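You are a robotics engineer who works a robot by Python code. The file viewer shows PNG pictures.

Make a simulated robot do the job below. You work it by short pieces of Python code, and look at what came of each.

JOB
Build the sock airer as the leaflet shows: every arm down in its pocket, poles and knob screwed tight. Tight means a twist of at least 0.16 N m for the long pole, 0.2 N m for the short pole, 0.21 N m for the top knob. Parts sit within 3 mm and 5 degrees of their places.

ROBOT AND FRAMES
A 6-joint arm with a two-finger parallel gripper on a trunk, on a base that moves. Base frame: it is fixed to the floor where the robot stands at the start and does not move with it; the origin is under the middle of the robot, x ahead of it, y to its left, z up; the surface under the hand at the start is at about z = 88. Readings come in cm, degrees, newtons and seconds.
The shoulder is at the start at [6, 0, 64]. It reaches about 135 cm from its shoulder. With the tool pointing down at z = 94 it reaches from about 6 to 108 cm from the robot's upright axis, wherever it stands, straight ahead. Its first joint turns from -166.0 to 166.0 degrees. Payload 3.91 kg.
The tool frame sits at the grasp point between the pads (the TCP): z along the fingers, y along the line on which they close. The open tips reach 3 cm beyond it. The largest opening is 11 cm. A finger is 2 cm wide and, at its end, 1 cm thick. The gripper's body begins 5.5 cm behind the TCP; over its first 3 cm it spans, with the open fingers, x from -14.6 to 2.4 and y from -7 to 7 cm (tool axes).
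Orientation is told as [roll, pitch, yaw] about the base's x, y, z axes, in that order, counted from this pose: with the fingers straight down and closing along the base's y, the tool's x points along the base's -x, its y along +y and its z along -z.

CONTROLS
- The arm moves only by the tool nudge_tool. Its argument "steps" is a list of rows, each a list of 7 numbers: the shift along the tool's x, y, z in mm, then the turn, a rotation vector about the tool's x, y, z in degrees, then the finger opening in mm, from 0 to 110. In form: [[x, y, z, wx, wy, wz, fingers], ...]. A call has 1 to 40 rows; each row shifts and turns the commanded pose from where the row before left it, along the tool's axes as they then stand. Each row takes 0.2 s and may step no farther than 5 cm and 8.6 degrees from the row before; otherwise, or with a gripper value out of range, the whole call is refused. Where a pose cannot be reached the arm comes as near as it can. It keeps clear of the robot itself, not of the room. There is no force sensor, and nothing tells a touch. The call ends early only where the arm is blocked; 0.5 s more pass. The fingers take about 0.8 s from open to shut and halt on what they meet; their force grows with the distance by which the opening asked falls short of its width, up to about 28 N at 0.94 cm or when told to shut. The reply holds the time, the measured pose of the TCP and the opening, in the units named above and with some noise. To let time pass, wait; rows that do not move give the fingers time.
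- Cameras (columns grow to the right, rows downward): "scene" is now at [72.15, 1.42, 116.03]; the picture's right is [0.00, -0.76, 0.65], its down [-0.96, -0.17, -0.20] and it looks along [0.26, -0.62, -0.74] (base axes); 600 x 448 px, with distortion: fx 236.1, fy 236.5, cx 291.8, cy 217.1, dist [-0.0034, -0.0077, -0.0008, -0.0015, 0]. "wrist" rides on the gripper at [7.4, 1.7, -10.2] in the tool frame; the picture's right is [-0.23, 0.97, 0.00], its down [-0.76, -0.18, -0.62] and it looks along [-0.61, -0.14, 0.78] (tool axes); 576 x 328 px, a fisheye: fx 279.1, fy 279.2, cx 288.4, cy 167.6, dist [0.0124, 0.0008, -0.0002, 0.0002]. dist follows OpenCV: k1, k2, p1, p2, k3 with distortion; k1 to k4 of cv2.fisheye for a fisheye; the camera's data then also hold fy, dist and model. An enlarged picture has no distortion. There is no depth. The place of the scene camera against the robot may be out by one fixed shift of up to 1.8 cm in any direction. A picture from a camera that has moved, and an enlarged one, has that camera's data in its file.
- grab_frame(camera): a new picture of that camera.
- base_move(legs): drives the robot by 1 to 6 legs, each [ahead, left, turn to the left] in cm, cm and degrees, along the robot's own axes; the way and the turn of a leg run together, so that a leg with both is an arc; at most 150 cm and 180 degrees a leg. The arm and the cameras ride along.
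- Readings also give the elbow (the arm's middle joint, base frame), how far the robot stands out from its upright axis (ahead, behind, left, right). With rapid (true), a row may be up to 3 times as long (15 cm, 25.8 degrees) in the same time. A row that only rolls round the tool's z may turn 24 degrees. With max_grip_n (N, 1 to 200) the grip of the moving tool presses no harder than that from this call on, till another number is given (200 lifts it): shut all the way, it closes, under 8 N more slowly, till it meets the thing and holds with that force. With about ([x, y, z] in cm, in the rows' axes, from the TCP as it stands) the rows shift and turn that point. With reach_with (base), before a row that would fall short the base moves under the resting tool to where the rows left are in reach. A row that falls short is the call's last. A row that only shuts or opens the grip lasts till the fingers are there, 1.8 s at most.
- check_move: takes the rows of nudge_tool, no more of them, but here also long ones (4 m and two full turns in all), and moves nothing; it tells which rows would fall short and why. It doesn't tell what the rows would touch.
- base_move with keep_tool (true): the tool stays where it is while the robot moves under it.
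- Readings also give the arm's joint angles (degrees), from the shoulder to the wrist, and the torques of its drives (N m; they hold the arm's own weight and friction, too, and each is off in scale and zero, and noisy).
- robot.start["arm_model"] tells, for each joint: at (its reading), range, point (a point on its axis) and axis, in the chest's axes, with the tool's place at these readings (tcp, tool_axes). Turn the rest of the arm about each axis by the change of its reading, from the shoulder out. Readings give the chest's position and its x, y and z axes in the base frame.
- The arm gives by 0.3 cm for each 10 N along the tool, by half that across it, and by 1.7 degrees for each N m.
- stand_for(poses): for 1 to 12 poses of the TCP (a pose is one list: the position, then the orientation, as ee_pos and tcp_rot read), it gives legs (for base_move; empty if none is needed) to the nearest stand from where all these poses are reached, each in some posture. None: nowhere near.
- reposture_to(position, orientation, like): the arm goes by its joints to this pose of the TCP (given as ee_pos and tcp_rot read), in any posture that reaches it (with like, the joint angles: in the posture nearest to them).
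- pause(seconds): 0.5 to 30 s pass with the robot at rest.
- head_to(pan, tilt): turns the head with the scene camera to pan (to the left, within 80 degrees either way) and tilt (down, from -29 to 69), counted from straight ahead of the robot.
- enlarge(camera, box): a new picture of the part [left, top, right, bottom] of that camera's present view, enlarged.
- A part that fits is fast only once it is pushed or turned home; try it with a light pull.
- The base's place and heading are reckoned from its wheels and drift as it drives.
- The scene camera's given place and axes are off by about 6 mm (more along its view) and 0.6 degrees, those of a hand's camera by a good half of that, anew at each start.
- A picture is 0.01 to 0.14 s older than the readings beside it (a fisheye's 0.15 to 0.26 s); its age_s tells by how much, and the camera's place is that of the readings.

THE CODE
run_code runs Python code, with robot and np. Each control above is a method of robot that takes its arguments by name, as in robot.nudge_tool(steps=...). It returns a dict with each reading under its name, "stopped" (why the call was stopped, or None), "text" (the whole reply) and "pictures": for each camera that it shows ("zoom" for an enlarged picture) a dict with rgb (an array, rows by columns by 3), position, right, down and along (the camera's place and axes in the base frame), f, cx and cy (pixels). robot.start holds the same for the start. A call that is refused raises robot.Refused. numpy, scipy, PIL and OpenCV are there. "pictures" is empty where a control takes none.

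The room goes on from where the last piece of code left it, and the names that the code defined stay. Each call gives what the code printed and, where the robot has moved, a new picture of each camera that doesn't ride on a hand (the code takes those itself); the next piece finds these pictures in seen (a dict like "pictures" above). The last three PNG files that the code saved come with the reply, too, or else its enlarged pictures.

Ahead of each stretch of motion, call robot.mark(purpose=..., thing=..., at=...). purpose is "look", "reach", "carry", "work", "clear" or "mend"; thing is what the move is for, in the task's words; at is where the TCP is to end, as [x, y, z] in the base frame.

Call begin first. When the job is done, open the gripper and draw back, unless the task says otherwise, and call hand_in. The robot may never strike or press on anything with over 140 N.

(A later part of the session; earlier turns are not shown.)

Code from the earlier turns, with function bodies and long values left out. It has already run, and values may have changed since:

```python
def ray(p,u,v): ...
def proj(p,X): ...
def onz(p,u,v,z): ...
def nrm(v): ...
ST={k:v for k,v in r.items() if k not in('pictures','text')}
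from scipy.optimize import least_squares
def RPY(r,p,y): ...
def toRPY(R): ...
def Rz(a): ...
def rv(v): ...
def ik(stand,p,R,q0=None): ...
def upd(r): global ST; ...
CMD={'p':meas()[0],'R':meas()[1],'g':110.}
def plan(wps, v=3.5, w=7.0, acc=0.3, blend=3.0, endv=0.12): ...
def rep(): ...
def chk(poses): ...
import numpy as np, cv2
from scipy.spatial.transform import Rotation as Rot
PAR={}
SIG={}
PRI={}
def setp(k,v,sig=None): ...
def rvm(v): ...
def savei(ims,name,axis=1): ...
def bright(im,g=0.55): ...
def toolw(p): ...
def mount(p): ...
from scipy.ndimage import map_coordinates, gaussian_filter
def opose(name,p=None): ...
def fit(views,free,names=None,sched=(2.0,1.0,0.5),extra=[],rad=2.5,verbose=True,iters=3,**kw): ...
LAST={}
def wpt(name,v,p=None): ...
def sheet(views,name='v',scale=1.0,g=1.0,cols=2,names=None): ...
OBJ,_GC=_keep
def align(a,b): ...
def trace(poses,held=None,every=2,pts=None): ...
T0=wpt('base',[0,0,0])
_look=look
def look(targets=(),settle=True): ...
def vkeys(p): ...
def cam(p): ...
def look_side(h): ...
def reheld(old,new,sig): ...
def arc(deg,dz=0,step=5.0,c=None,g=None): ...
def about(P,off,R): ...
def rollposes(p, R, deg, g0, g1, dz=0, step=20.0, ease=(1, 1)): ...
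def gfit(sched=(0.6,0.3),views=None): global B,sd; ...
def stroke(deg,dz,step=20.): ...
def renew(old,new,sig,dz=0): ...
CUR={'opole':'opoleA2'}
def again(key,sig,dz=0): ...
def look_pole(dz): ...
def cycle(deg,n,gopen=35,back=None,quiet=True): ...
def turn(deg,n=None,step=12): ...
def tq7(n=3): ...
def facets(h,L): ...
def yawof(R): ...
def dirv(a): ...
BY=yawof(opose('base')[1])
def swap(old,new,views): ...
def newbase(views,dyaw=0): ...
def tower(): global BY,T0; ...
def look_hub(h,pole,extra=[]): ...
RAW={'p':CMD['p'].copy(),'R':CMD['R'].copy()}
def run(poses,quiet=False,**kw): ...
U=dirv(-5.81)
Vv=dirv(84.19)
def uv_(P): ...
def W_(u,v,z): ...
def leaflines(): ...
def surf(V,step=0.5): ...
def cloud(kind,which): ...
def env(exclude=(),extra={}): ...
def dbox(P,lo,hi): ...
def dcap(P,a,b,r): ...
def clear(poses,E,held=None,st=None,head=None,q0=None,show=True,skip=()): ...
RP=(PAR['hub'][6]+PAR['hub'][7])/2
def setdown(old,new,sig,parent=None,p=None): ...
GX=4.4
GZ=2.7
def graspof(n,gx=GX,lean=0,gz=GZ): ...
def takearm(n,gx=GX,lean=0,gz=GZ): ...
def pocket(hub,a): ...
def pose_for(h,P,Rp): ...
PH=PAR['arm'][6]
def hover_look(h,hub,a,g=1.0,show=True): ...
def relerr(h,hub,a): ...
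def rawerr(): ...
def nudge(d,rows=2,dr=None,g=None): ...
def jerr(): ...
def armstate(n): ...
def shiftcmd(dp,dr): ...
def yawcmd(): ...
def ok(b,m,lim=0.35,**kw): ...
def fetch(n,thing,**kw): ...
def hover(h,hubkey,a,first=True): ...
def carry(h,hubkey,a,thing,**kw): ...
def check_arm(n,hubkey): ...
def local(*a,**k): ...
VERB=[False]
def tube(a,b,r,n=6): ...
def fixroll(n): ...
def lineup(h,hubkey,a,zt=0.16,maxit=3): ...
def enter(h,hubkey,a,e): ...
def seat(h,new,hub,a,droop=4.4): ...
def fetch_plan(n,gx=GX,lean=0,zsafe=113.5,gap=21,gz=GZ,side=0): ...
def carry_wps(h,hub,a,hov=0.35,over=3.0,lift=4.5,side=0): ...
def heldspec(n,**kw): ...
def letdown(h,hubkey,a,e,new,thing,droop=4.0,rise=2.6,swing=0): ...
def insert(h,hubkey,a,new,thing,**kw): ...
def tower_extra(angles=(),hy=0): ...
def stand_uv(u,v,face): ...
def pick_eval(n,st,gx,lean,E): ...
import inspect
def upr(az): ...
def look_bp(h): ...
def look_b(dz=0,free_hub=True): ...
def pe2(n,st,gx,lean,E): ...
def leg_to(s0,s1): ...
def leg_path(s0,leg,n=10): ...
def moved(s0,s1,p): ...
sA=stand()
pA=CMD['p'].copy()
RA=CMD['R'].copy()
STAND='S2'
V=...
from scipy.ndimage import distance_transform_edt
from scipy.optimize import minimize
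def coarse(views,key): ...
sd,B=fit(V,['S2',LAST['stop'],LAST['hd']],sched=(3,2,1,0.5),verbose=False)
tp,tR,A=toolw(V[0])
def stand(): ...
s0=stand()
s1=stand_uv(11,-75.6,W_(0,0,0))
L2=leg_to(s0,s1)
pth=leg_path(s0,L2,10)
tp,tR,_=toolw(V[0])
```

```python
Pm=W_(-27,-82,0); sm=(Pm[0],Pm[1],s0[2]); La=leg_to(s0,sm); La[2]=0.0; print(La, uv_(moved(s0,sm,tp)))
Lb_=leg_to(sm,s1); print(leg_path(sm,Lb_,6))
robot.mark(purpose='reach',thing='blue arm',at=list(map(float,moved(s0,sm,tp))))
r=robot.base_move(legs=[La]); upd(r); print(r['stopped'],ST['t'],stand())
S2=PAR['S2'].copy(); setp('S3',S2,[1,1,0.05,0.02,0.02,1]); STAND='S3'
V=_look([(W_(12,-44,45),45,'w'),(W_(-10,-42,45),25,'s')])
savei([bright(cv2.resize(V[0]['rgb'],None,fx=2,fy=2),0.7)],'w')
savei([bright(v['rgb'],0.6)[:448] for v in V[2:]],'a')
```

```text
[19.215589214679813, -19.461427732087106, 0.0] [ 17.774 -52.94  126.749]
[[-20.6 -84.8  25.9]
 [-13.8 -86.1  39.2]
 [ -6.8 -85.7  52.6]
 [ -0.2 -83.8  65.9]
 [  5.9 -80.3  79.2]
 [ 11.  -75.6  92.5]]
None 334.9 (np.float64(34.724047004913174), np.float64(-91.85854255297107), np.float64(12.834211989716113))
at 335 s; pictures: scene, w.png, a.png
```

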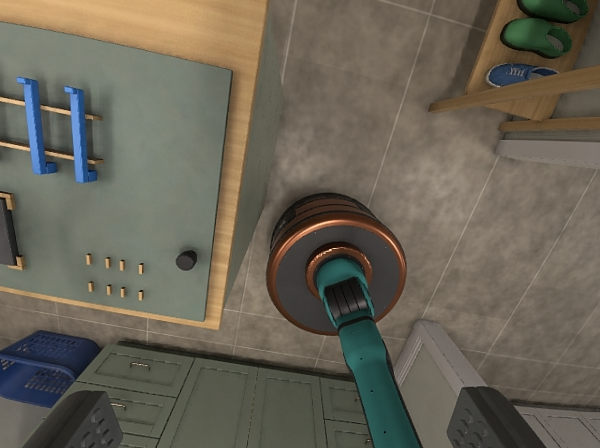

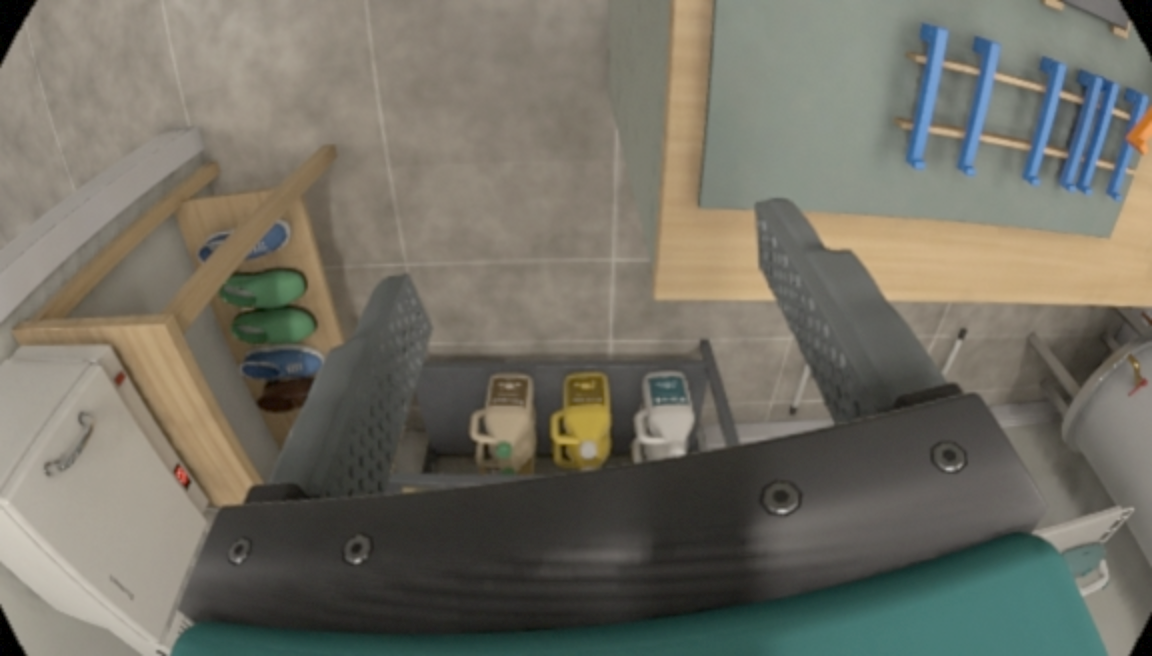

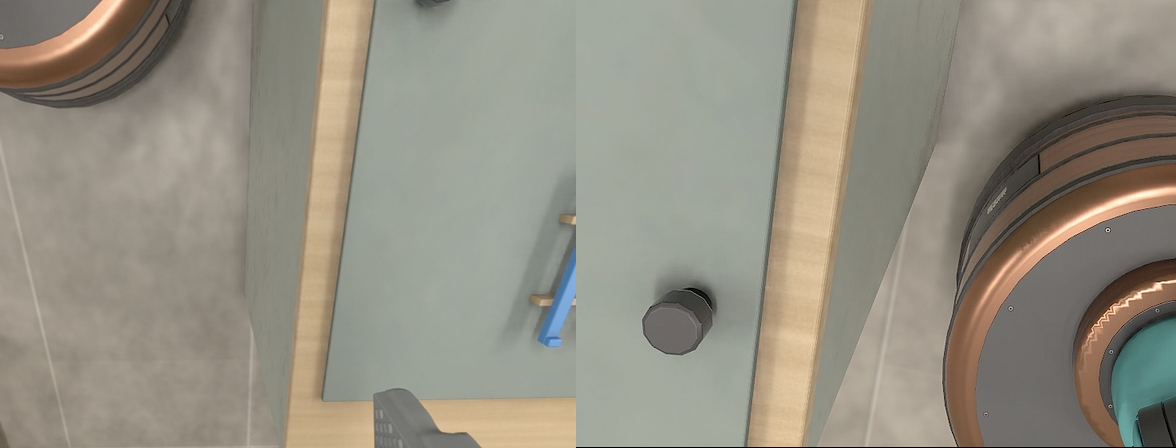

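```python
V=_look([(wpt('knob',[0,0,1.5]),3),(wpt('b11',[[0,0,0],[12,0,1]]),3),(wpt('b4',[[0,0,0],[12,0,1]]),3,'w'),(W_(12,-44,45),45,'w'),(W_(-10,-42,45),25,'s')])
sd,B=fit(V,['S3',LAST['stop'],LAST['hd']],sched=(5,3,2,1,0.5),verbose=False); print(PAR['S3'],sd['S3'],np.median(abs(np.concatenate([b[1]() for b in B]))),uv_([*stand()[:2],0]))
zw,zs=V[-2],V[-1]
print('w floor',[uv_(onz(cam(zw),u,v,0)).round(1) for u,v in((251,20),(248,160),(245,292))])
print('s floor',[uv_(onz(cam(zs),u,v,0)).round(1) for u,v in((386,5),(363,135))])
print('top edge',[uv_(onz(cam(zs),u,v,88.9)).round(1) for u,v in((292,5),(235,440))],[uv_(onz(cam(zw),u,v,88.9)).round(1) for u,v in((325,5),(284,440))])
print('cams',uv_(cam(zw)['position']),uv_(cam(zs)['position']))
# vertical cabinet edge seen by the scene camera
q=cam(zs); d1,d2=ray(q,355,160),ray(q,242,420); n_=np.cross(d1,d2); print('plane normal',nrm(n_),[uv_(onz(q,242,420,z)).round(1) for z in(70,80,85)])
sheet([V[0],V[1],zw,zs],'a',g=0.7)
```

```text
[ 0.002  0.582  0.015 -0.002  0.001  0.636] [0.107 0.134 0.043 0.02  0.019 0.119] 0.5554187452952245 [-26.12  -82.345   0.   ]
w floor [array([ -9.7, -44.5,   0. ]), array([ 13.2, -44.4,   0. ]), array([ 42. , -44.3,   0. ])]
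s floor [array([  9.5, -44.5,   0. ]), array([-12.5, -44.6,   0. ])]
top edge [array([ 19.9, -45.1,  88.9]), array([ -5.9, -45.4,  88.9])] [array([  3.1, -45.1,  88.9]), array([ 37.8, -45.2,  88.9])]
cams [ 10.958 -53.355 136.435] [ 25.872 -51.754 127.99 ]
plane normal [[ 0.314  0.949 -0.014]] [array([-19. , -42.6,  70. ]), array([-11.3, -44.2,  80. ]), array([ -7.4, -45. ,  85. ])]
at 335 s; pictures: a.png
```

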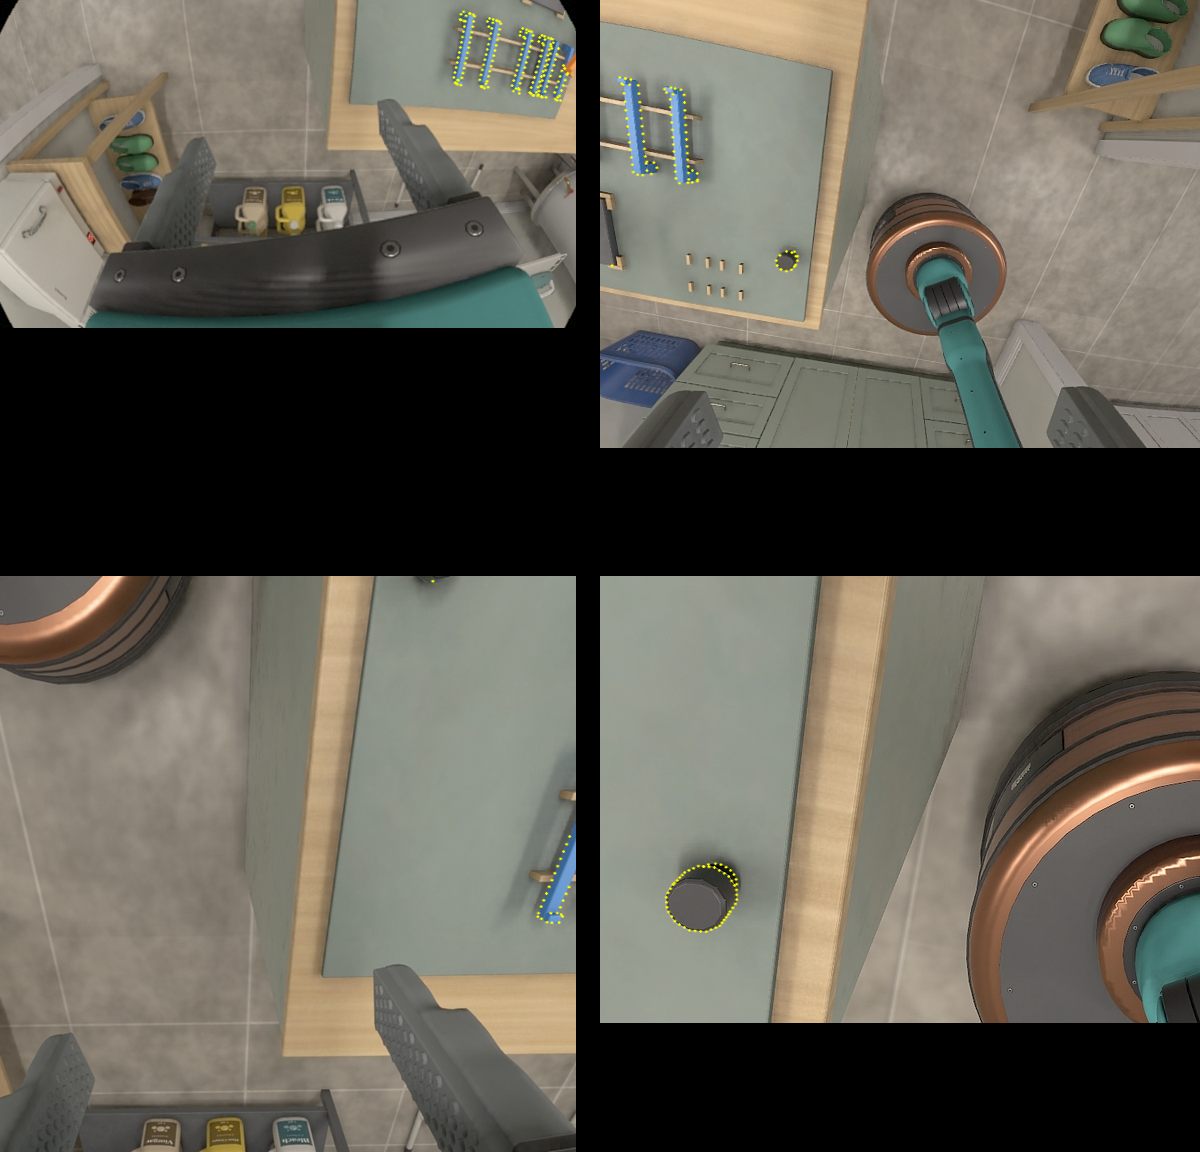

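```python
am=robot.start['arm_model']; print([j.get('range') for j in (am['joints'] if 'joints' in am else [])] or am)
zbh=opose('bhub_1')[0][2]
for u0 in(8,11,14,17):
    st=stand_uv(u0,-76.5,W_(0,0,0)); out=[]
    for gx,lean in((5.2,33),(7.3,33)):
        hs=heldspec('b4',gx=gx,lean=lean)
        for dz in(2.0,3.2):
            Rp=Rz(BY); P=np.array([T0[0],T0[1],zbh+2.2+dz])+Rp[:,0]*RP; A=Rp@hs[3].T; q,e,m,pts=ik(st,P-A@hs[2],A); out.append((gx,dz,round(q[5],1)))
    print(u0,out,'knob',[float(ik(st,np.array([T0[0],T0[1],z]),RPY(0,0,st[2]))[0][5].round(1)) for z in(124.25,124.7,125.4)])
print(PH,RP,GX,GZ)
```

```text
{'at': [-8.81, -6.16, 0.0, 92.42, -0.01, 93.66, 8.81], 'range': [[-164.0, 164.0], [-84.0, 118.0], [0.0, 0.0], [2.0, 147.0], [-164.0, 164.0], [-115.0, 115.0], [-172.0, 172.0]], 'point': [[-0.12, -0.01, -14.93], [-0.16, -0.01, 0.07], [-2.09, -0.31, 17.74], [-2.05, -0.3, 59.5], [14.91, 2.33, 65.3], [51.59, 8.02, 67.82], [51.62, 8.02, 60.82]], 'axis': [[0.0025, 0.0002, -1.0], [-0.1532, 0.9882, -0.0001], [0.0, 0.0, 0.0], [-0.1532, 0.9882, -0.0001], [0.9859, 0.1528, 0.0678], [-0.1532, 0.9882, -0.0003], [0.004, 0.0003, -1.0]], 'slides': [False, False, False, False, False, False, False], 'tcp': [51.68, 8.02, 47.32], 'tool_axes': [[-1.0, 0.0, -0.004], [0.0, 1.0, 0.0003], [0.004, 0.0003, -1.0]]}
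8 [(5.2, 2.0, np.float64(110.8)), (5.2, 3.2, np.float64(112.1)), (7.3, 2.0, np.float64(111.8)), (7.3, 3.2, np.float64(113.2))] knob [113.0, 113.7, 114.8]
11 [(5.2, 2.0, np.float64(109.4)), (5.2, 3.2, np.float64(110.7)), (7.3, 2.0, np.float64(110.4)), (7.3, 3.2, np.float64(111.8))] knob [113.2, 113.9, 115.0]
14 [(5.2, 2.0, np.float64(108.1)), (5.2, 3.2, np.float64(109.4)), (7.3, 2.0, np.float64(109.1)), (7.3, 3.2, np.float64(110.4))] knob [113.5, 114.2, 115.4]
17 [(5.2, 2.0, np.float64(106.8)), (5.2, 3.2, np.float64(108.1)), (7.3, 2.0, np.float64(107.8)), (7.3, 3.2, np.float64(109.1))] knob [113.9, 114.7, 115.8]
1.6061074652762395 2.7659306133730004 4.4 2.7
at 335 s; pictures: none, as the robot has not moved
```

```python
s0=stand(); s1=stand_uv(11,-76.6,W_(0,0,0)); L2=leg_to(s0,s1); print(L2); print(leg_path(s0,L2,6))
tp,tR,_=toolw(V[0])
robot.mark(purpose='reach',thing='blue arm',at=list(map(float,moved(s0,s1,tp))))
r=robot.base_move(legs=[L2]); upd(r); print(r['stopped'],ST['t'],stand(),s1)
setp('S4',PAR['S3'].copy(),[2,2,0.05,0.02,0.02,2]); STAND='S4'
LAST['tset']=None
V=look([(wpt('knob',[0,0,1.5]),3),(wpt(CUR['base'],[0,0,1]),8),(wpt(CUR['ohub'],[0,0,2]),7,'w'),(wpt('bhub_1',[0,0,2]),6,'w'),(wpt('b9',[[0,0,0],[12,0,1]]),6)])
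print([v['name'] for v in V]); sheet(V[:2],'a')
```

```text
[26.3433557854472, -31.07488566252297, 79.3264136463016]
[[-19.9 -85.1  26.3]
 [-13.3 -86.4  39.5]
 [ -6.5 -86.2  52.7]
 [  0.  -84.4  65.9]
 [  6.  -81.1  79.1]
 [ 11.  -76.6  92.4]]
None 338.8 (np.float64(73.06180054978323), np.float64(-90.11823175670266), np.float64(91.93557158015534)) (np.float64(72.26251305800375), np.float64(-89.81026706938336), np.float64(92.36198522645694))
['W86', 'S86', 'S86_0', 'W86_1', 'S86_1', 'W86_2', 'W86_3', 'W86_4', 'S86_4']
at 339 s; pictures: scene, a.png
```

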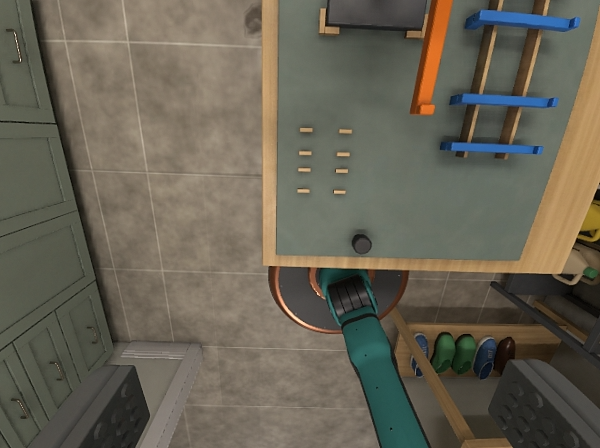

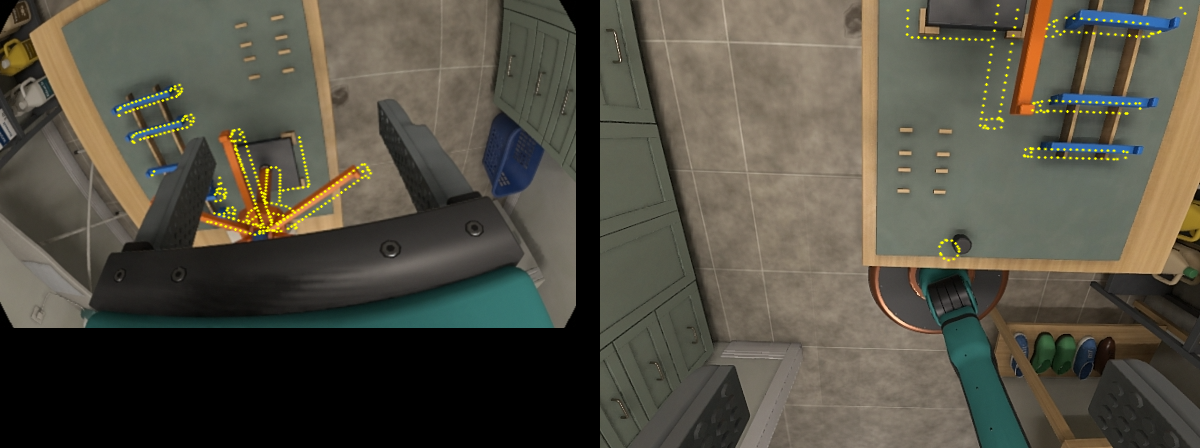

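```python
src=inspect.getsource(coarse).replace("np.arange(-2,2.1,0.8)","np.arange(-3.2,3.3,0.8)").replace("(-1.5,0,1.5)","(-2,-1,0,1,2,3)").replace("def coarse","def coarse2").replace("np.array([x[0],x[1],0])+c-Rz(x[2])@c","np.array([x[0],x[1],0])")
exec(src)
coarse2(V[:2],'S4')
Wv=[v for v in V if v['cam']=='wrist']
sd,B=fit(Wv,['S4',LAST['stop']],sched=(5,3,2,1,0.5),verbose=False); print(PAR['S4'],sd['S4'],np.median(abs(np.concatenate([b[1]() for b in B]))),uv_([*stand()[:2],0]),stand())
sheet([V[0],V[1],V[2],V[3],V[4],V[5]],'a',cols=3)
```

```text
coarse [-3.111  0.338 -0.217] 6874.348387017725 (np.float64(6978.90981436612), (np.float64(-1.6000000000000005), np.float64(-8.881784197001252e-16), 1))
[-3.145 -0.139  0.153  0.025  0.005 -0.165] [0.142 0.1   0.043 0.019 0.02  0.121] 1.6491992792542174 [  8.759 -77.862   0.   ] (np.float64(69.90502421750824), np.float64(-90.83888693663359), np.float64(91.03537055199854))
at 339 s; pictures: a.png
```

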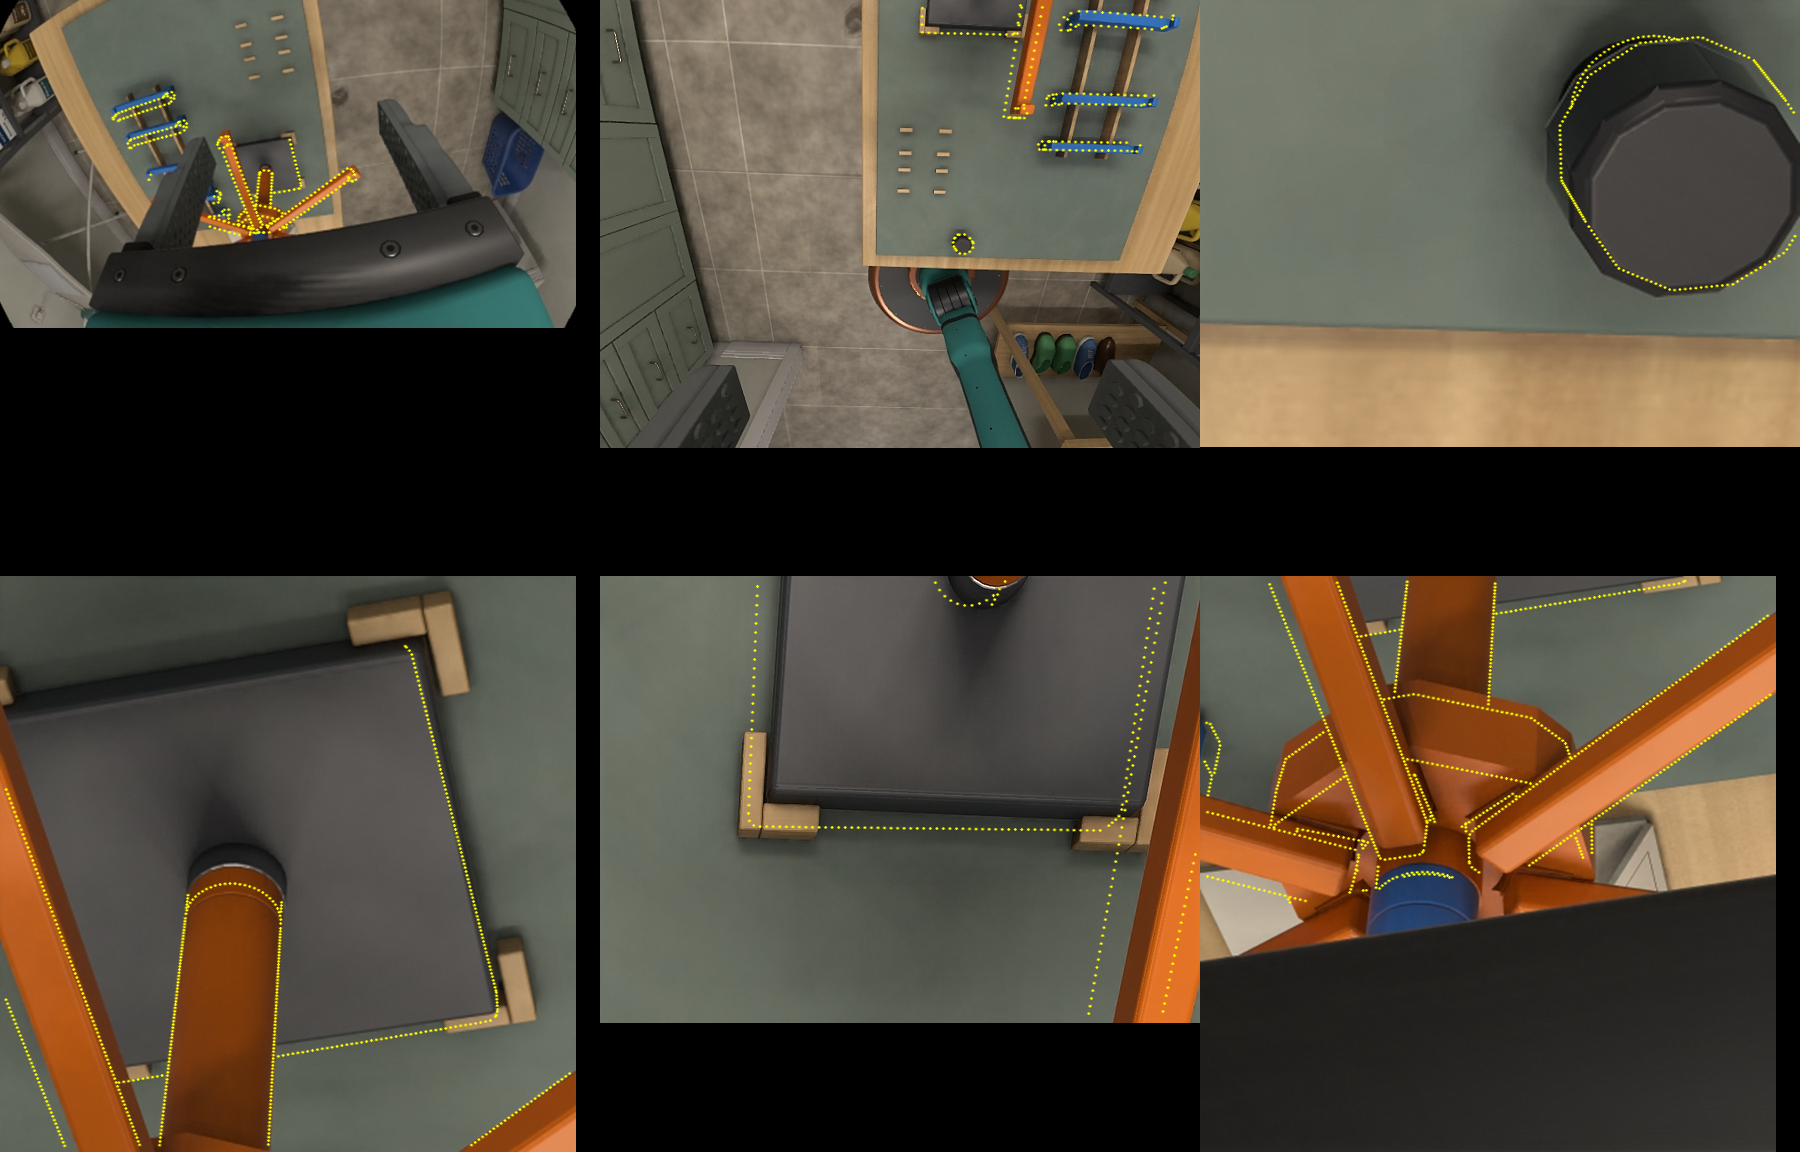

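```python
res=[]
for y0 in(0,0.8,1.6,2.4):
    PAR['S4'][:]=[-3.0+y0*1.0,0.2+y0*0.35,0,0,0,y0]; PRI['S4'][:]=PAR['S4']; PAR[LAST['stop']][:]=PRI[LAST['stop']]
    sd,B=fit(Wv,['S4'],sched=(4,3,2,1,0.5),verbose=False); r=np.concatenate([b[1]() for b in B]); print(y0,PAR['S4'],len(r),np.median(abs(r))); res.append((np.median(abs(r)),PAR['S4'].copy()))
PAR['S4'][:]=min(res,key=lambda x:x[0])[1]
sd,B=fit(Wv,['S4',LAST['stop']],sched=(2,1,0.5),verbose=False); r=np.concatenate([b[1]() for b in B]); print(PAR['S4'],PAR[LAST['stop']],np.median(abs(r)),uv_([*stand()[:2],0]),stand())
sheet([V[0],V[1],V[2],V[3],V[4],V[5]],'a',cols=3)
```

```text
0 [-3.792  0.042  0.239 -0.006 -0.023 -0.707] 519 2.174600403888262
0.8 [-1.009  0.577  0.081 -0.004 -0.009  1.547] 605 1.3971535205173642
1.6 [-0.55   0.815 -0.252 -0.041  0.001  2.143] 514 1.330481181494688
2.4 [-2.256  1.178 -0.17   0.017 -0.017  1.181] 472 0.7251500898087551
[-2.013  0.957 -0.053 -0.001 -0.002  1.418] [-0.002 -0.    -0.136  0.242  0.036 -0.008] 0.7057260459298534 [  9.774 -76.657   0.   ] (np.float64(71.03698526124852), np.float64(-89.74313758683545), np.float64(92.61779790502314))
at 339 s; pictures: a.png
```

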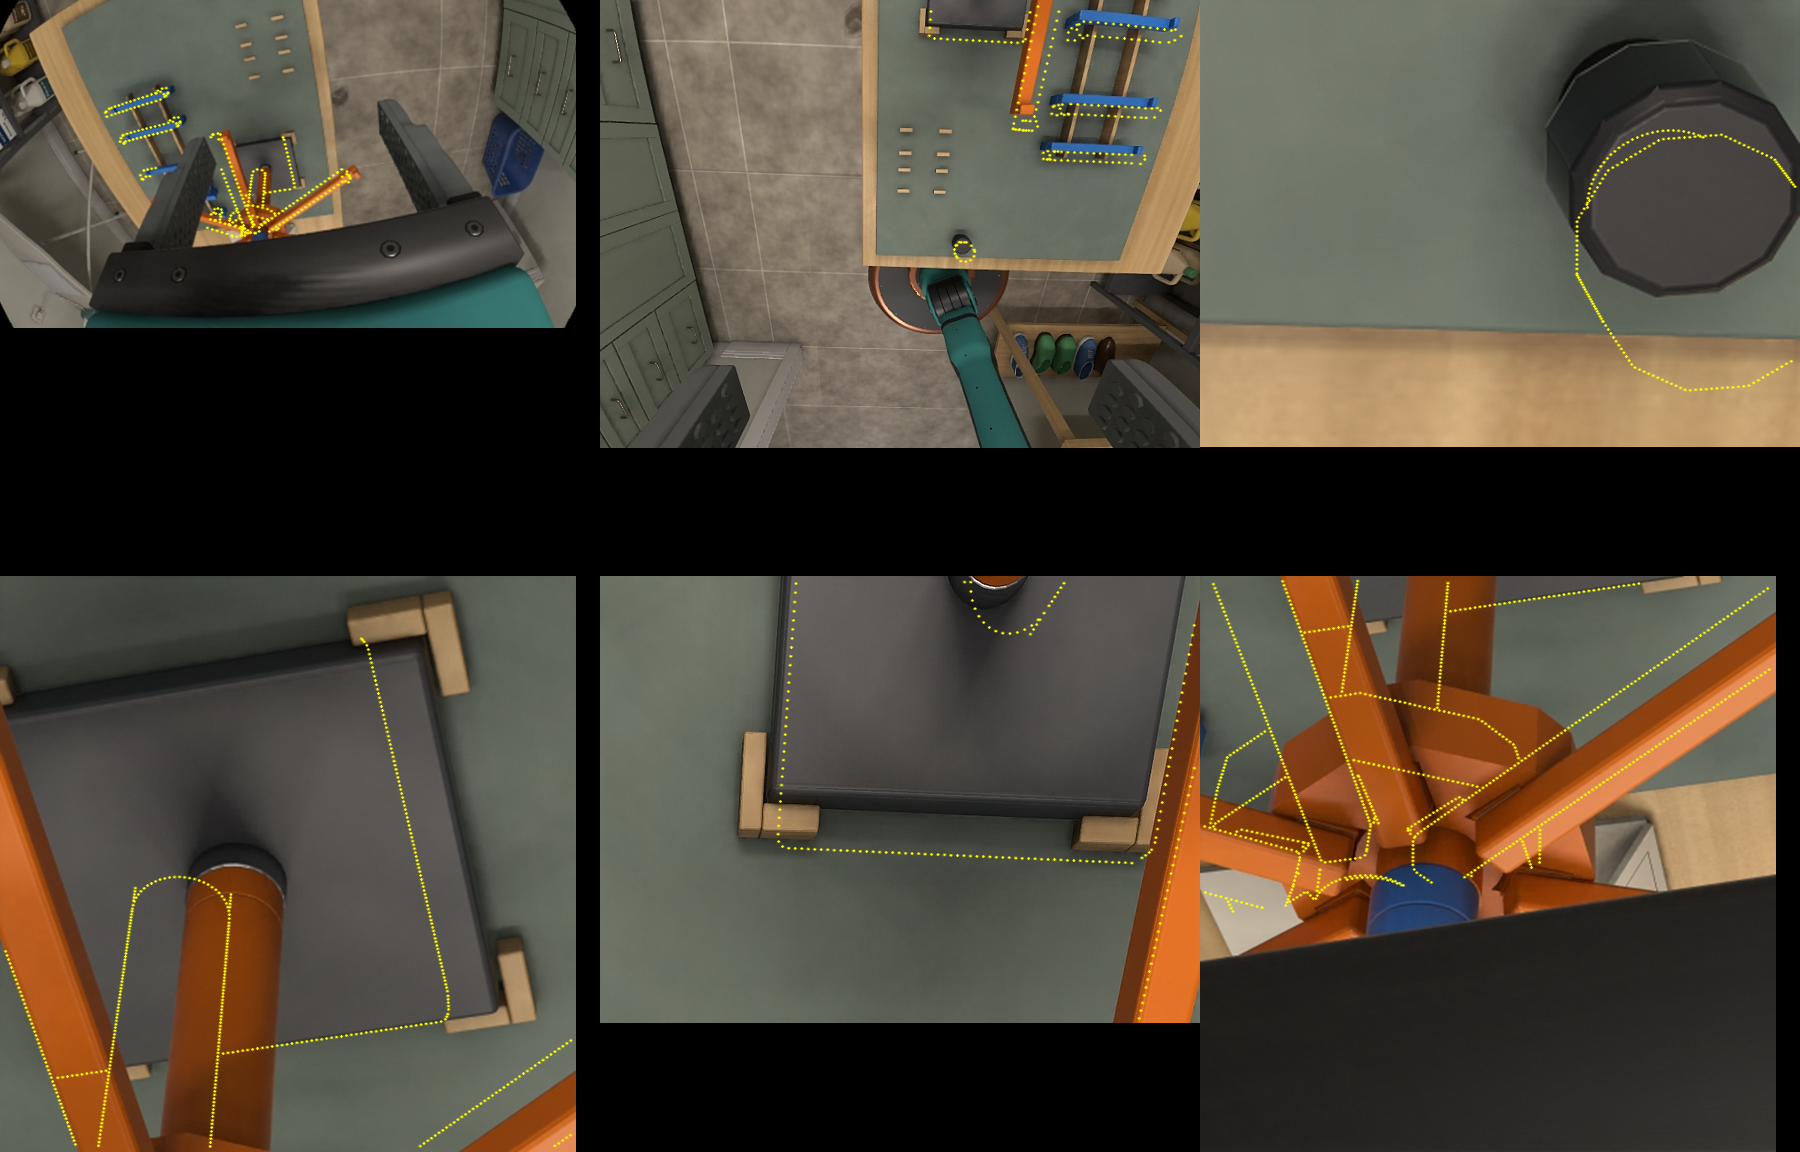

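```python
bs=CUR['base']; L_=PAR['LAo'][0]
cor=[(V[3],wpt(bs,[-6.45,-6.45,1.33]),(421,650-576)),(V[3],wpt(bs,[-6.45,6.45,1.33]),(495,1011-576)),(V[3],W_(-0.3,-1.32,91.55),(235,866-576)),(V[5],W_(-0.3,-1.32,107.96),(222,864-576)),
     (V[0],wpt('b11',[12.6,0,1]),(113,107)),(V[0],wpt('b11',[-0.7,0,0.6]),(173,92)),(V[0],wpt('oP5',[L_-0.3,0,1]),(225,135)),(V[0],wpt('oP4',[L_-0.3,0,1]),(355,173)),
     (V[4],wpt(bs,[-6.45,-6.45,1.33]),(172,798-576)),(V[4],wpt(bs,[6.45,-6.45,1.33]),(543,808-576)),(V[2],wpt('knob',[0,0,2.75]),(490,195)),(V[1],wpt('b11',[12.9,0,1]),(542,150)),(V[1],wpt('b11',[-0.7,0,0.6]),(441,146)),(V[1],wpt('oP5',[L_-0.1,0,0.6]),(423,113))]
shb0=PAR['shb'].copy(); PAR[LAST['stop']][:]=PRI[LAST['stop']]
def f(x):
    PAR['S4'][:]=[x[0],x[1],0,0,0,x[2]]; PAR['shb'][:]=shb0+x[3:6]; r=[]
    for p,X,uv in cor:
        q=cam(p); r+=list((proj(q,np.atleast_2d(X))[0]-uv)/q['f']*np.linalg.norm(X-q['position']))
    return np.r_[r,x[3:6]*0.05]
r=least_squares(f,[-2,0.5,1,0,0,0]); print(r.x,f(r.x).round(2),'shb',shb0,PAR['shb'],'if world-fixed',Rz(-91.5)@shb0)
PRI['S4'][:]=PAR['S4']; SIG['shb'][:]=[0.5,0.5,0.05]; PRI['shb'][:]=PAR['shb']
sd,B=fit(V,['S4',LAST['stop'],LAST['hd'],'shb'],sched=(2.5,1.5,1,0.5),verbose=False); r=np.concatenate([b[1]() for b in B]); print(PAR['S4'],PAR[LAST['stop']],PAR['shb'],np.median(abs(r)),uv_([*stand()[:2],0]),stand())
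sheet([V[0],V[1],V[2],V[3],V[4],V[5]],'a',cols=3)
```

```text
[-0.003  0.857  1.875 -1.116  1.181  0.043] [-0.01  0.14 -0.03  0.2  -0.09  0.06 -0.02  0.    0.1   0.64 -0.57  0.04 -0.06 -0.57  0.74 -0.36  0.06 -0.66  0.19 -0.21 -0.2  -0.14 -0.78  0.18  1.52  0.03
 -0.83  0.89 -0.06  0.06  0.  ] shb [-0.018 -1.072  0.431] [-1.134  0.11   0.474] if world-fixed [-1.071  0.046  0.431]
[-0.78   0.963  0.016 -0.001 -0.003  1.279] [-0.001  0.     0.041 -0.136 -0.132 -0.005] [-1.074  0.122  0.331] 0.7179961197719523 [ 11.    -76.527   0.   ] (np.float64(72.2699108052103), np.float64(-89.73714356835744), np.float64(92.4791732725077))
at 339 s; pictures: a.png
```

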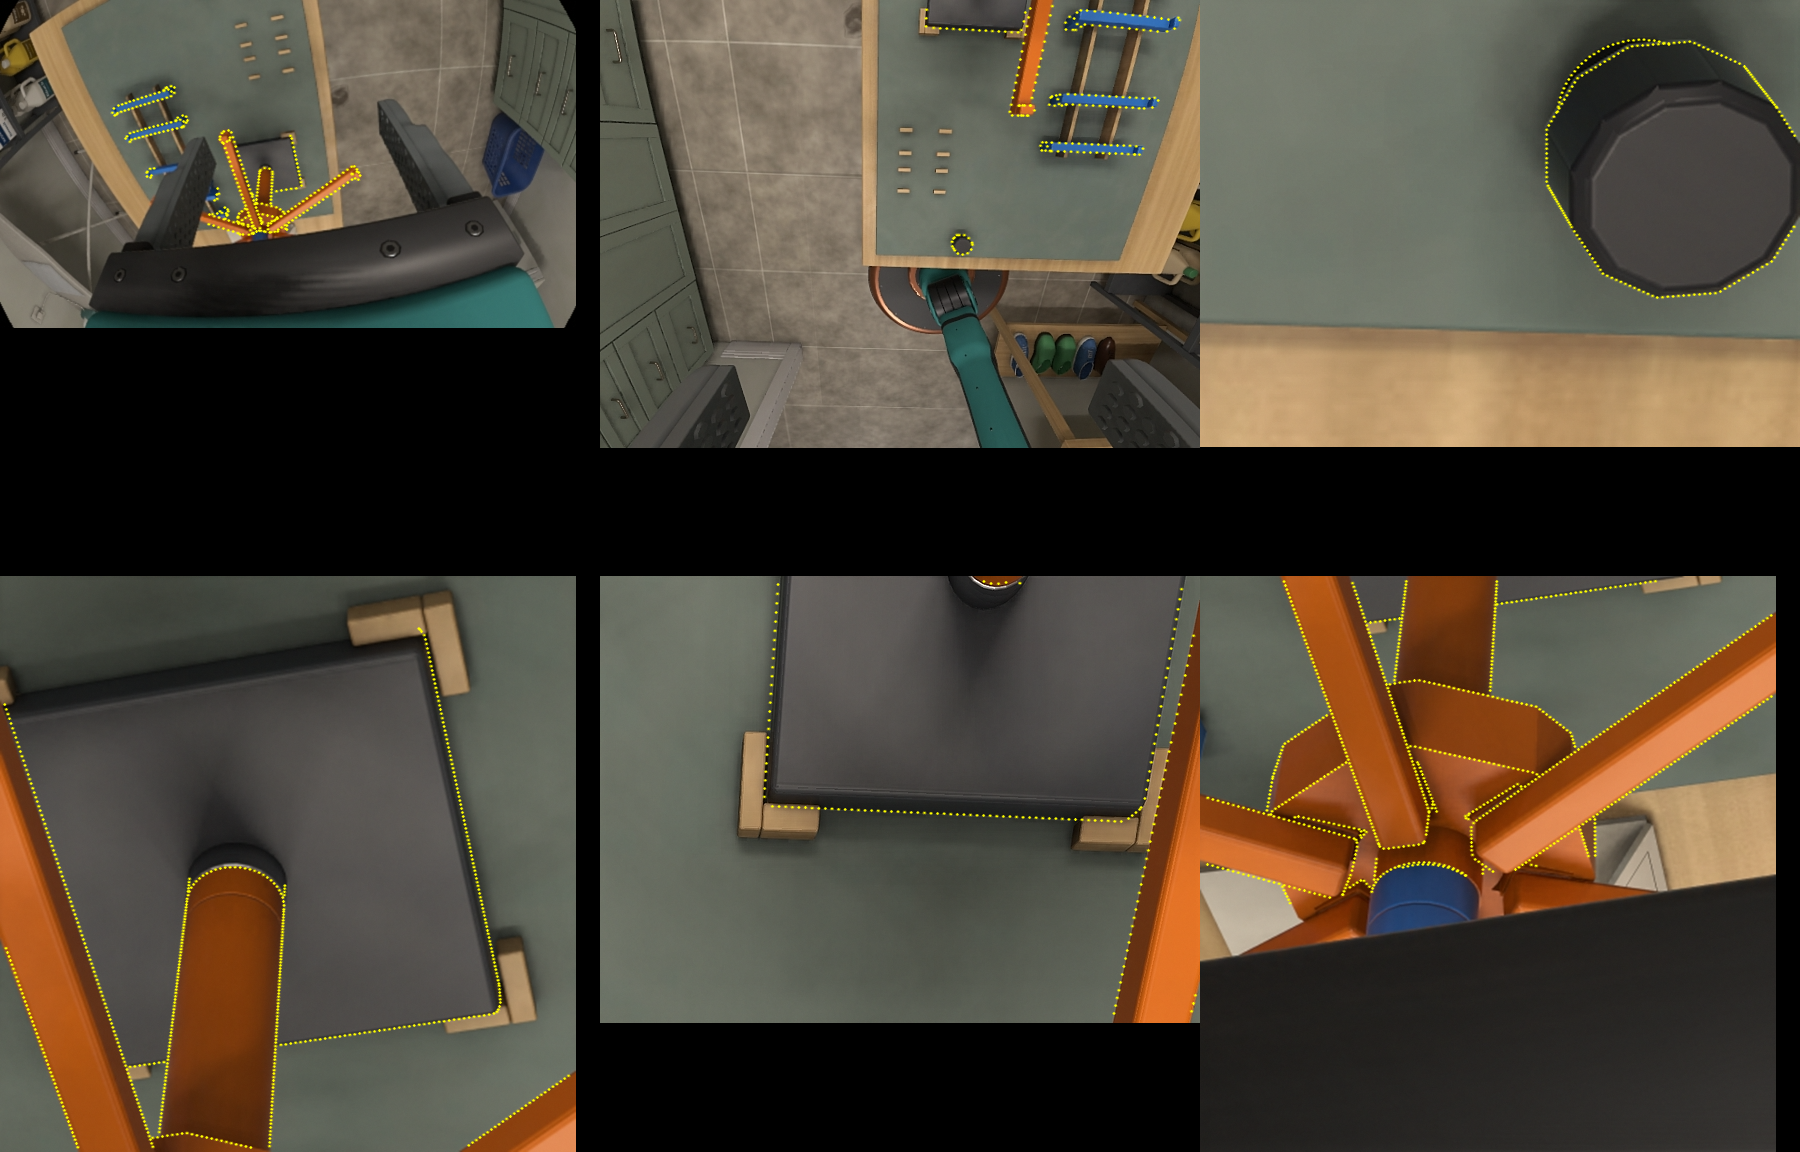

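```python
RB0=Rz(0.6)
def cam(p):
    tp,tR,A=toolw(p); m,M,fs=mount(p); R=tR@M; pos=tp+tR@m
    if p['cam']=='scene': pos=pos+RB0@PAR['shb']
    q={k:p[k] for k in('cx','cy','dist','model','rgb') if k in p}
    q['f']=p['f']*(1+fs); q['fy']=p.get('fy',p['f'])*(1+fs)
    q.update(position=pos,right=R[:,0],down=R[:,1],along=R[:,2])
    return q
PAR['shb'][:]=shb0; PRI['shb'][:]=shb0
V=_look([(wpt('knob',[0,0,1.5]),3),(wpt(CUR['base'],[0,0,1]),8),(wpt(CUR['ohub'],[0,0,2]),7,'w'),(wpt('b9',[[0,0,0],[12,0,1]]),3),(wpt('b11',[[0,0,0],[12,0,1]]),3),(wpt('b6',[[0,0,0],[12,0,1]]),3,'s')])
sd,B=fit(V,['S4',LAST['stop'],LAST['hd']],sched=(2.5,1.5,1,0.5),verbose=False); r=np.concatenate([b[1]() for b in B]); print(PAR['S4'],PAR[LAST['stop']],np.median(abs(r)),uv_([*stand()[:2],0]),stand())
tp,tR,_=toolw(V[0]); s=stand(); pc=moved(sA,s,pA); Rc=Rz(s[2]-sA[2])@RA
print('vision - carried cmd',tp-pc,np.degrees(Rot.from_matrix(tR@Rc.T).as_rotvec()),'expected',Rz(92)@[-0.064,-0.113,-0.039])
CMD['p']=pc.copy(); CMD['R']=Rc.copy(); RAW['p']=pc.copy(); RAW['R']=Rc.copy()
def meas():
    S=PAR[STAND]; o=ST['robot x, y, heading']; bp=np.array([o[0],o[1],0]); A=rvm(S[3:])
    return bp+S[:3]+A@(np.array(ST['ee_pos'])-bp),A@RPY(*ST['tcp_rot'])
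rep()
src=inspect.getsource(clear).replace("dbox((L-HC)@H,(-3.2,-4.2,-2),(3.2,2,8.8)))","dbox(L,(-14.6,-7,-8.5),(-2.4,7,-5.5)))").replace("q=np.array(ST['joint angles'],float) if q0 is None else (None if q0=='auto' else q0)","q=np.array(ST['joint angles'],float) if q0 is None else (None if isinstance(q0,str) else q0)")
exec(src)
_env=env
def env(exclude=(),extra={}):
    E=_env(exclude,extra); a,b=np.meshgrid(np.arange(-14.7,43.5,1.2),np.arange(-45.2,40,1.2)); P=T0+a.reshape(-1,1)*U+b.reshape(-1,1)*Vv; P[a.ravel()>34,2]=88.9; E['table']=P
    E['rails']=np.array([W_(u,v,z) for u in(15.7,16.2,22.1,22.6) for v in np.arange(-24,13.5,0.2) for z in(90.5,91.13)]); return E
YU=-5.81
def fetchb_plan(n,gx,lean,gap=21,gz=2.7,out=1.0,vs=None,stop=0):
    pg,Rg=graspof(n,gx,lean,gz); p0=CMD['p']; y0=np.degrees(np.arctan2(-CMD['R'][0,1],CMD['R'][1,1])); g=uv_(pg); c=uv_(p0); vs=g[1] if vs is None else vs
    wps=[]
    if c[0]<-5: wps+=[(W_(6,-25,121),RPY(0,14,y0+(YU-y0)*0.55),45),(W_(g[0]+out,vs,110),RPY(0,lean-3,YU+6),gap+3)]
    else:
        if abs(y0-YU)>20: wps+=[(p0+dirv(y0+50)*3.0+[0,0,0.9],RPY(0,lean+2,y0+(YU-y0)*0.15),26),(W_(g[0]-3.5,vs*0.45-4,123),RPY(0,lean,y0+(YU-y0)*0.7),gap+3)]
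        else: wps+=[(p0+U*4+[0,0,0.6],Rg,26)]
        wps+=[(W_(g[0]+out+1.5,vs*0.9,113),Rg,gap)]
    wps+=[(W_(g[0]+out*0.6,(vs+g[1])/2,103),Rg,gap)]
    wps+=[(pg+[0,0,stop],Rg,gap)] if stop else [(pg+[0,0,3.5],Rg,gap),(pg,Rg,gap,1.5)]
    return plan(wps,w=8,blend=3.5)
ps=fetchb_plan('b11',5.2,33,stop=3.3); b,m,q=clear(ps,env()); trace(ps,every=3); chk(ps)
```

```text
[-0.735  0.96   0.01  -0.002 -0.004  1.311] [-0.001  0.     0.026 -0.126 -0.142 -0.004] 0.7313123913253704 [ 11.045 -76.525   0.   ] (np.float64(72.31503246153065), np.float64(-89.73988316280344), np.float64(92.51103536173035))
vision - carried cmd [-0.283  0.034 -0.019] [-0.255 -0.043  0.073] expected [ 0.115 -0.06  -0.039]
t 339.3 p [ 56.44  -38.475 126.657] rpy [0.1, 0.0, 84.8] gap 9.22 | meas-cmd [-0.296  0.078 -0.06 ] [-0.212  0.     0.   ] | q [-16.5, -6.6, 0.0, 75.6, 0.2, 110.7, 22.8] tq [1.0, -16.54, -0.17, -19.27, -0.14, -0.35, 0.14]
n 19 joint margin 2.5 [  4.  -7.  83.  10. 113.  49.] ikerr 0.00 {'finger': (1.6, 'b11', 18), 'head': (4.6, 'table', 18)}
0 [ 57.4 -38.5 126.5] [-15.  -6.  76.   1. 111.  24.] m4 wrist [ 58. -38. 147.] elb [ 73. -86. 123.] 
3 [ 63.2 -38.3 124.4] [ -7.  -7.  79.   5. 112.  35.] m3 wrist [ 65. -37. 145.] elb [ 73. -87. 123.] 
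6 [ 70.4 -38.  121.8] [  4.  -7.  83.  10. 113.  49.] m2 wrist [ 74. -35. 142.] elb [ 72. -87. 123.] 
9 [ 78.7 -37.1 116.5] [ 18.  -7.  89.  18. 109.  58.] m6 wrist [ 86. -35. 136.] elb [ 71. -87. 123.] 
12 [ 86.8 -36.  109.9] [ 30.  -5.  96.  26. 103.  64.] m12 wrist [ 97. -36. 128.] elb [ 72. -85. 123.] 
15 [ 87.  -35.8 100.5] [ 31.  -5. 106.  30.  93.  65.] m22 wrist [ 98. -37. 118.] elb [ 72. -85. 123.] 
18 [ 86.6 -35.8  96.8] [ 31.  -5. 110.  30.  89.  63.] m26 wrist [ 98. -37. 114.] elb [ 72. -84. 123.] 
every row is in reach
at 339 s; pictures: scene, 1007_zoom.png, 1008_zoom.png, 1009_zoom.png
```

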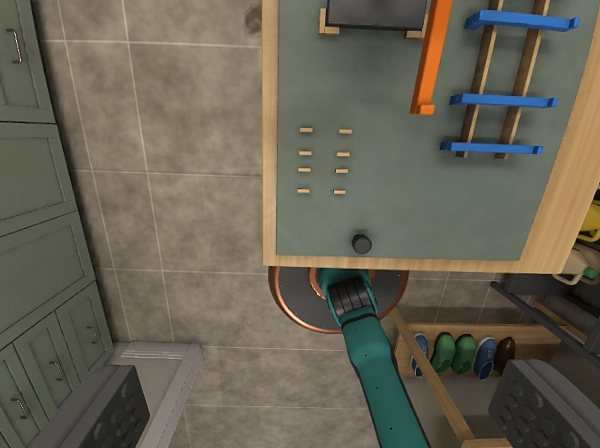

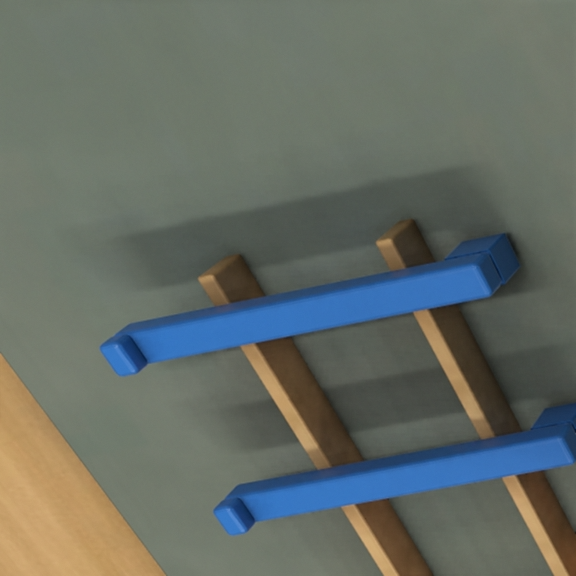

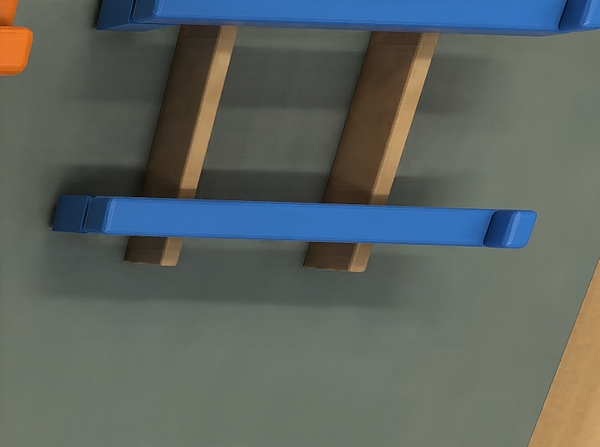

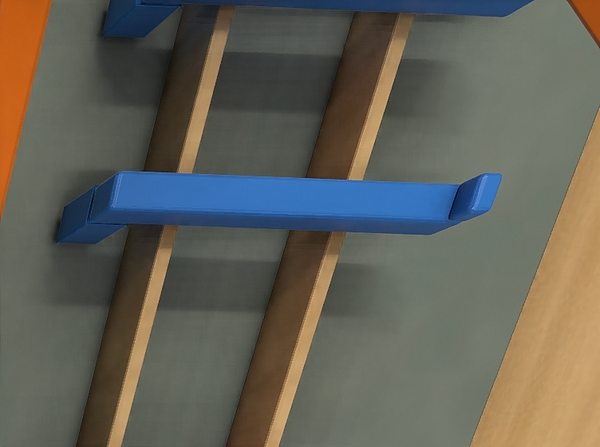

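```python
CMD['p']=tp-np.array([0.06,-0.03,-0.03]); CMD['R']=rv(np.array([-0.1,0,0.1]))@Rc; RAW['p']=CMD['p'].copy(); RAW['R']=CMD['R'].copy()
exec(inspect.getsource(fetchb_plan).replace("W_(6,-25,121)","W_(6,-26,118.5)"))
ps=fetchb_plan('b11',5.2,33,stop=3.3); b,m,q=clear(ps,env())
pg,Rg=graspof('b11',5.2,33)
robot.mark(purpose='reach',thing='blue arm',at=list(map(float,pg)))
if ok(b,m) and run(ps):
    def look_rack(n): return look([(wpt(n,[[0,0,0],[6,0,1]]),2.5),(wpt(n,[[6,0,1],[12,0,1]]),2.0),(wpt(CUR['base'],[0,0,1]),7.5),(wpt('knob',[0,0,1.5]),3,'s')])
    V=look_rack('b11'); VERB[0]=True; local(sched=(3,2,1,0.5,0.3)); VERB[0]=False; rawerr()
    print([v['name'] for v in V]); sheet(V[:6],'a',cols=3)
```

```text
n 19 joint margin 4.2 [-11.  -7.  79.   3. 111.  31.] ikerr 0.00 {'finger': (1.6, 'b11', 18), 'head': (4.6, 'table', 18)}
t 343.9 p [ 86.591 -35.906  96.739] rpy [-0.2, 33.2, -7.3] gap 2.13 | meas-cmd [-0.032 -0.093 -0.078] [-0.148  0.212 -0.025] | q [31.6, -5.6, 0.0, 110.2, 30.1, 89.9, 62.8] tq [0.83, -20.02, 0.44, -19.95, 0.53, -0.02, 0.11]
local: n 1362 med 0.76 | tool [ 86.74  -35.982  96.689] [-0.283 33.003 -5.937] | -cmd [ 0.117 -0.169 -0.128] [-0.236  0.027  0.072] | corr [ 0.134 -0.081 -0.027 -0.051 -0.102  0.072] sd [0.002 0.001 0.004 0.009 0.018 0.006] hd [ 0.111 18.099]
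raw err [ 0.117 -0.169 -0.128] [-0.236  0.027  0.072]
['W88', 'S88', 'W88_0', 'S88_0', 'W88_1', 'S88_1', 'S88_2', 'S88_3']
at 344 s; pictures: scene, a.png
```

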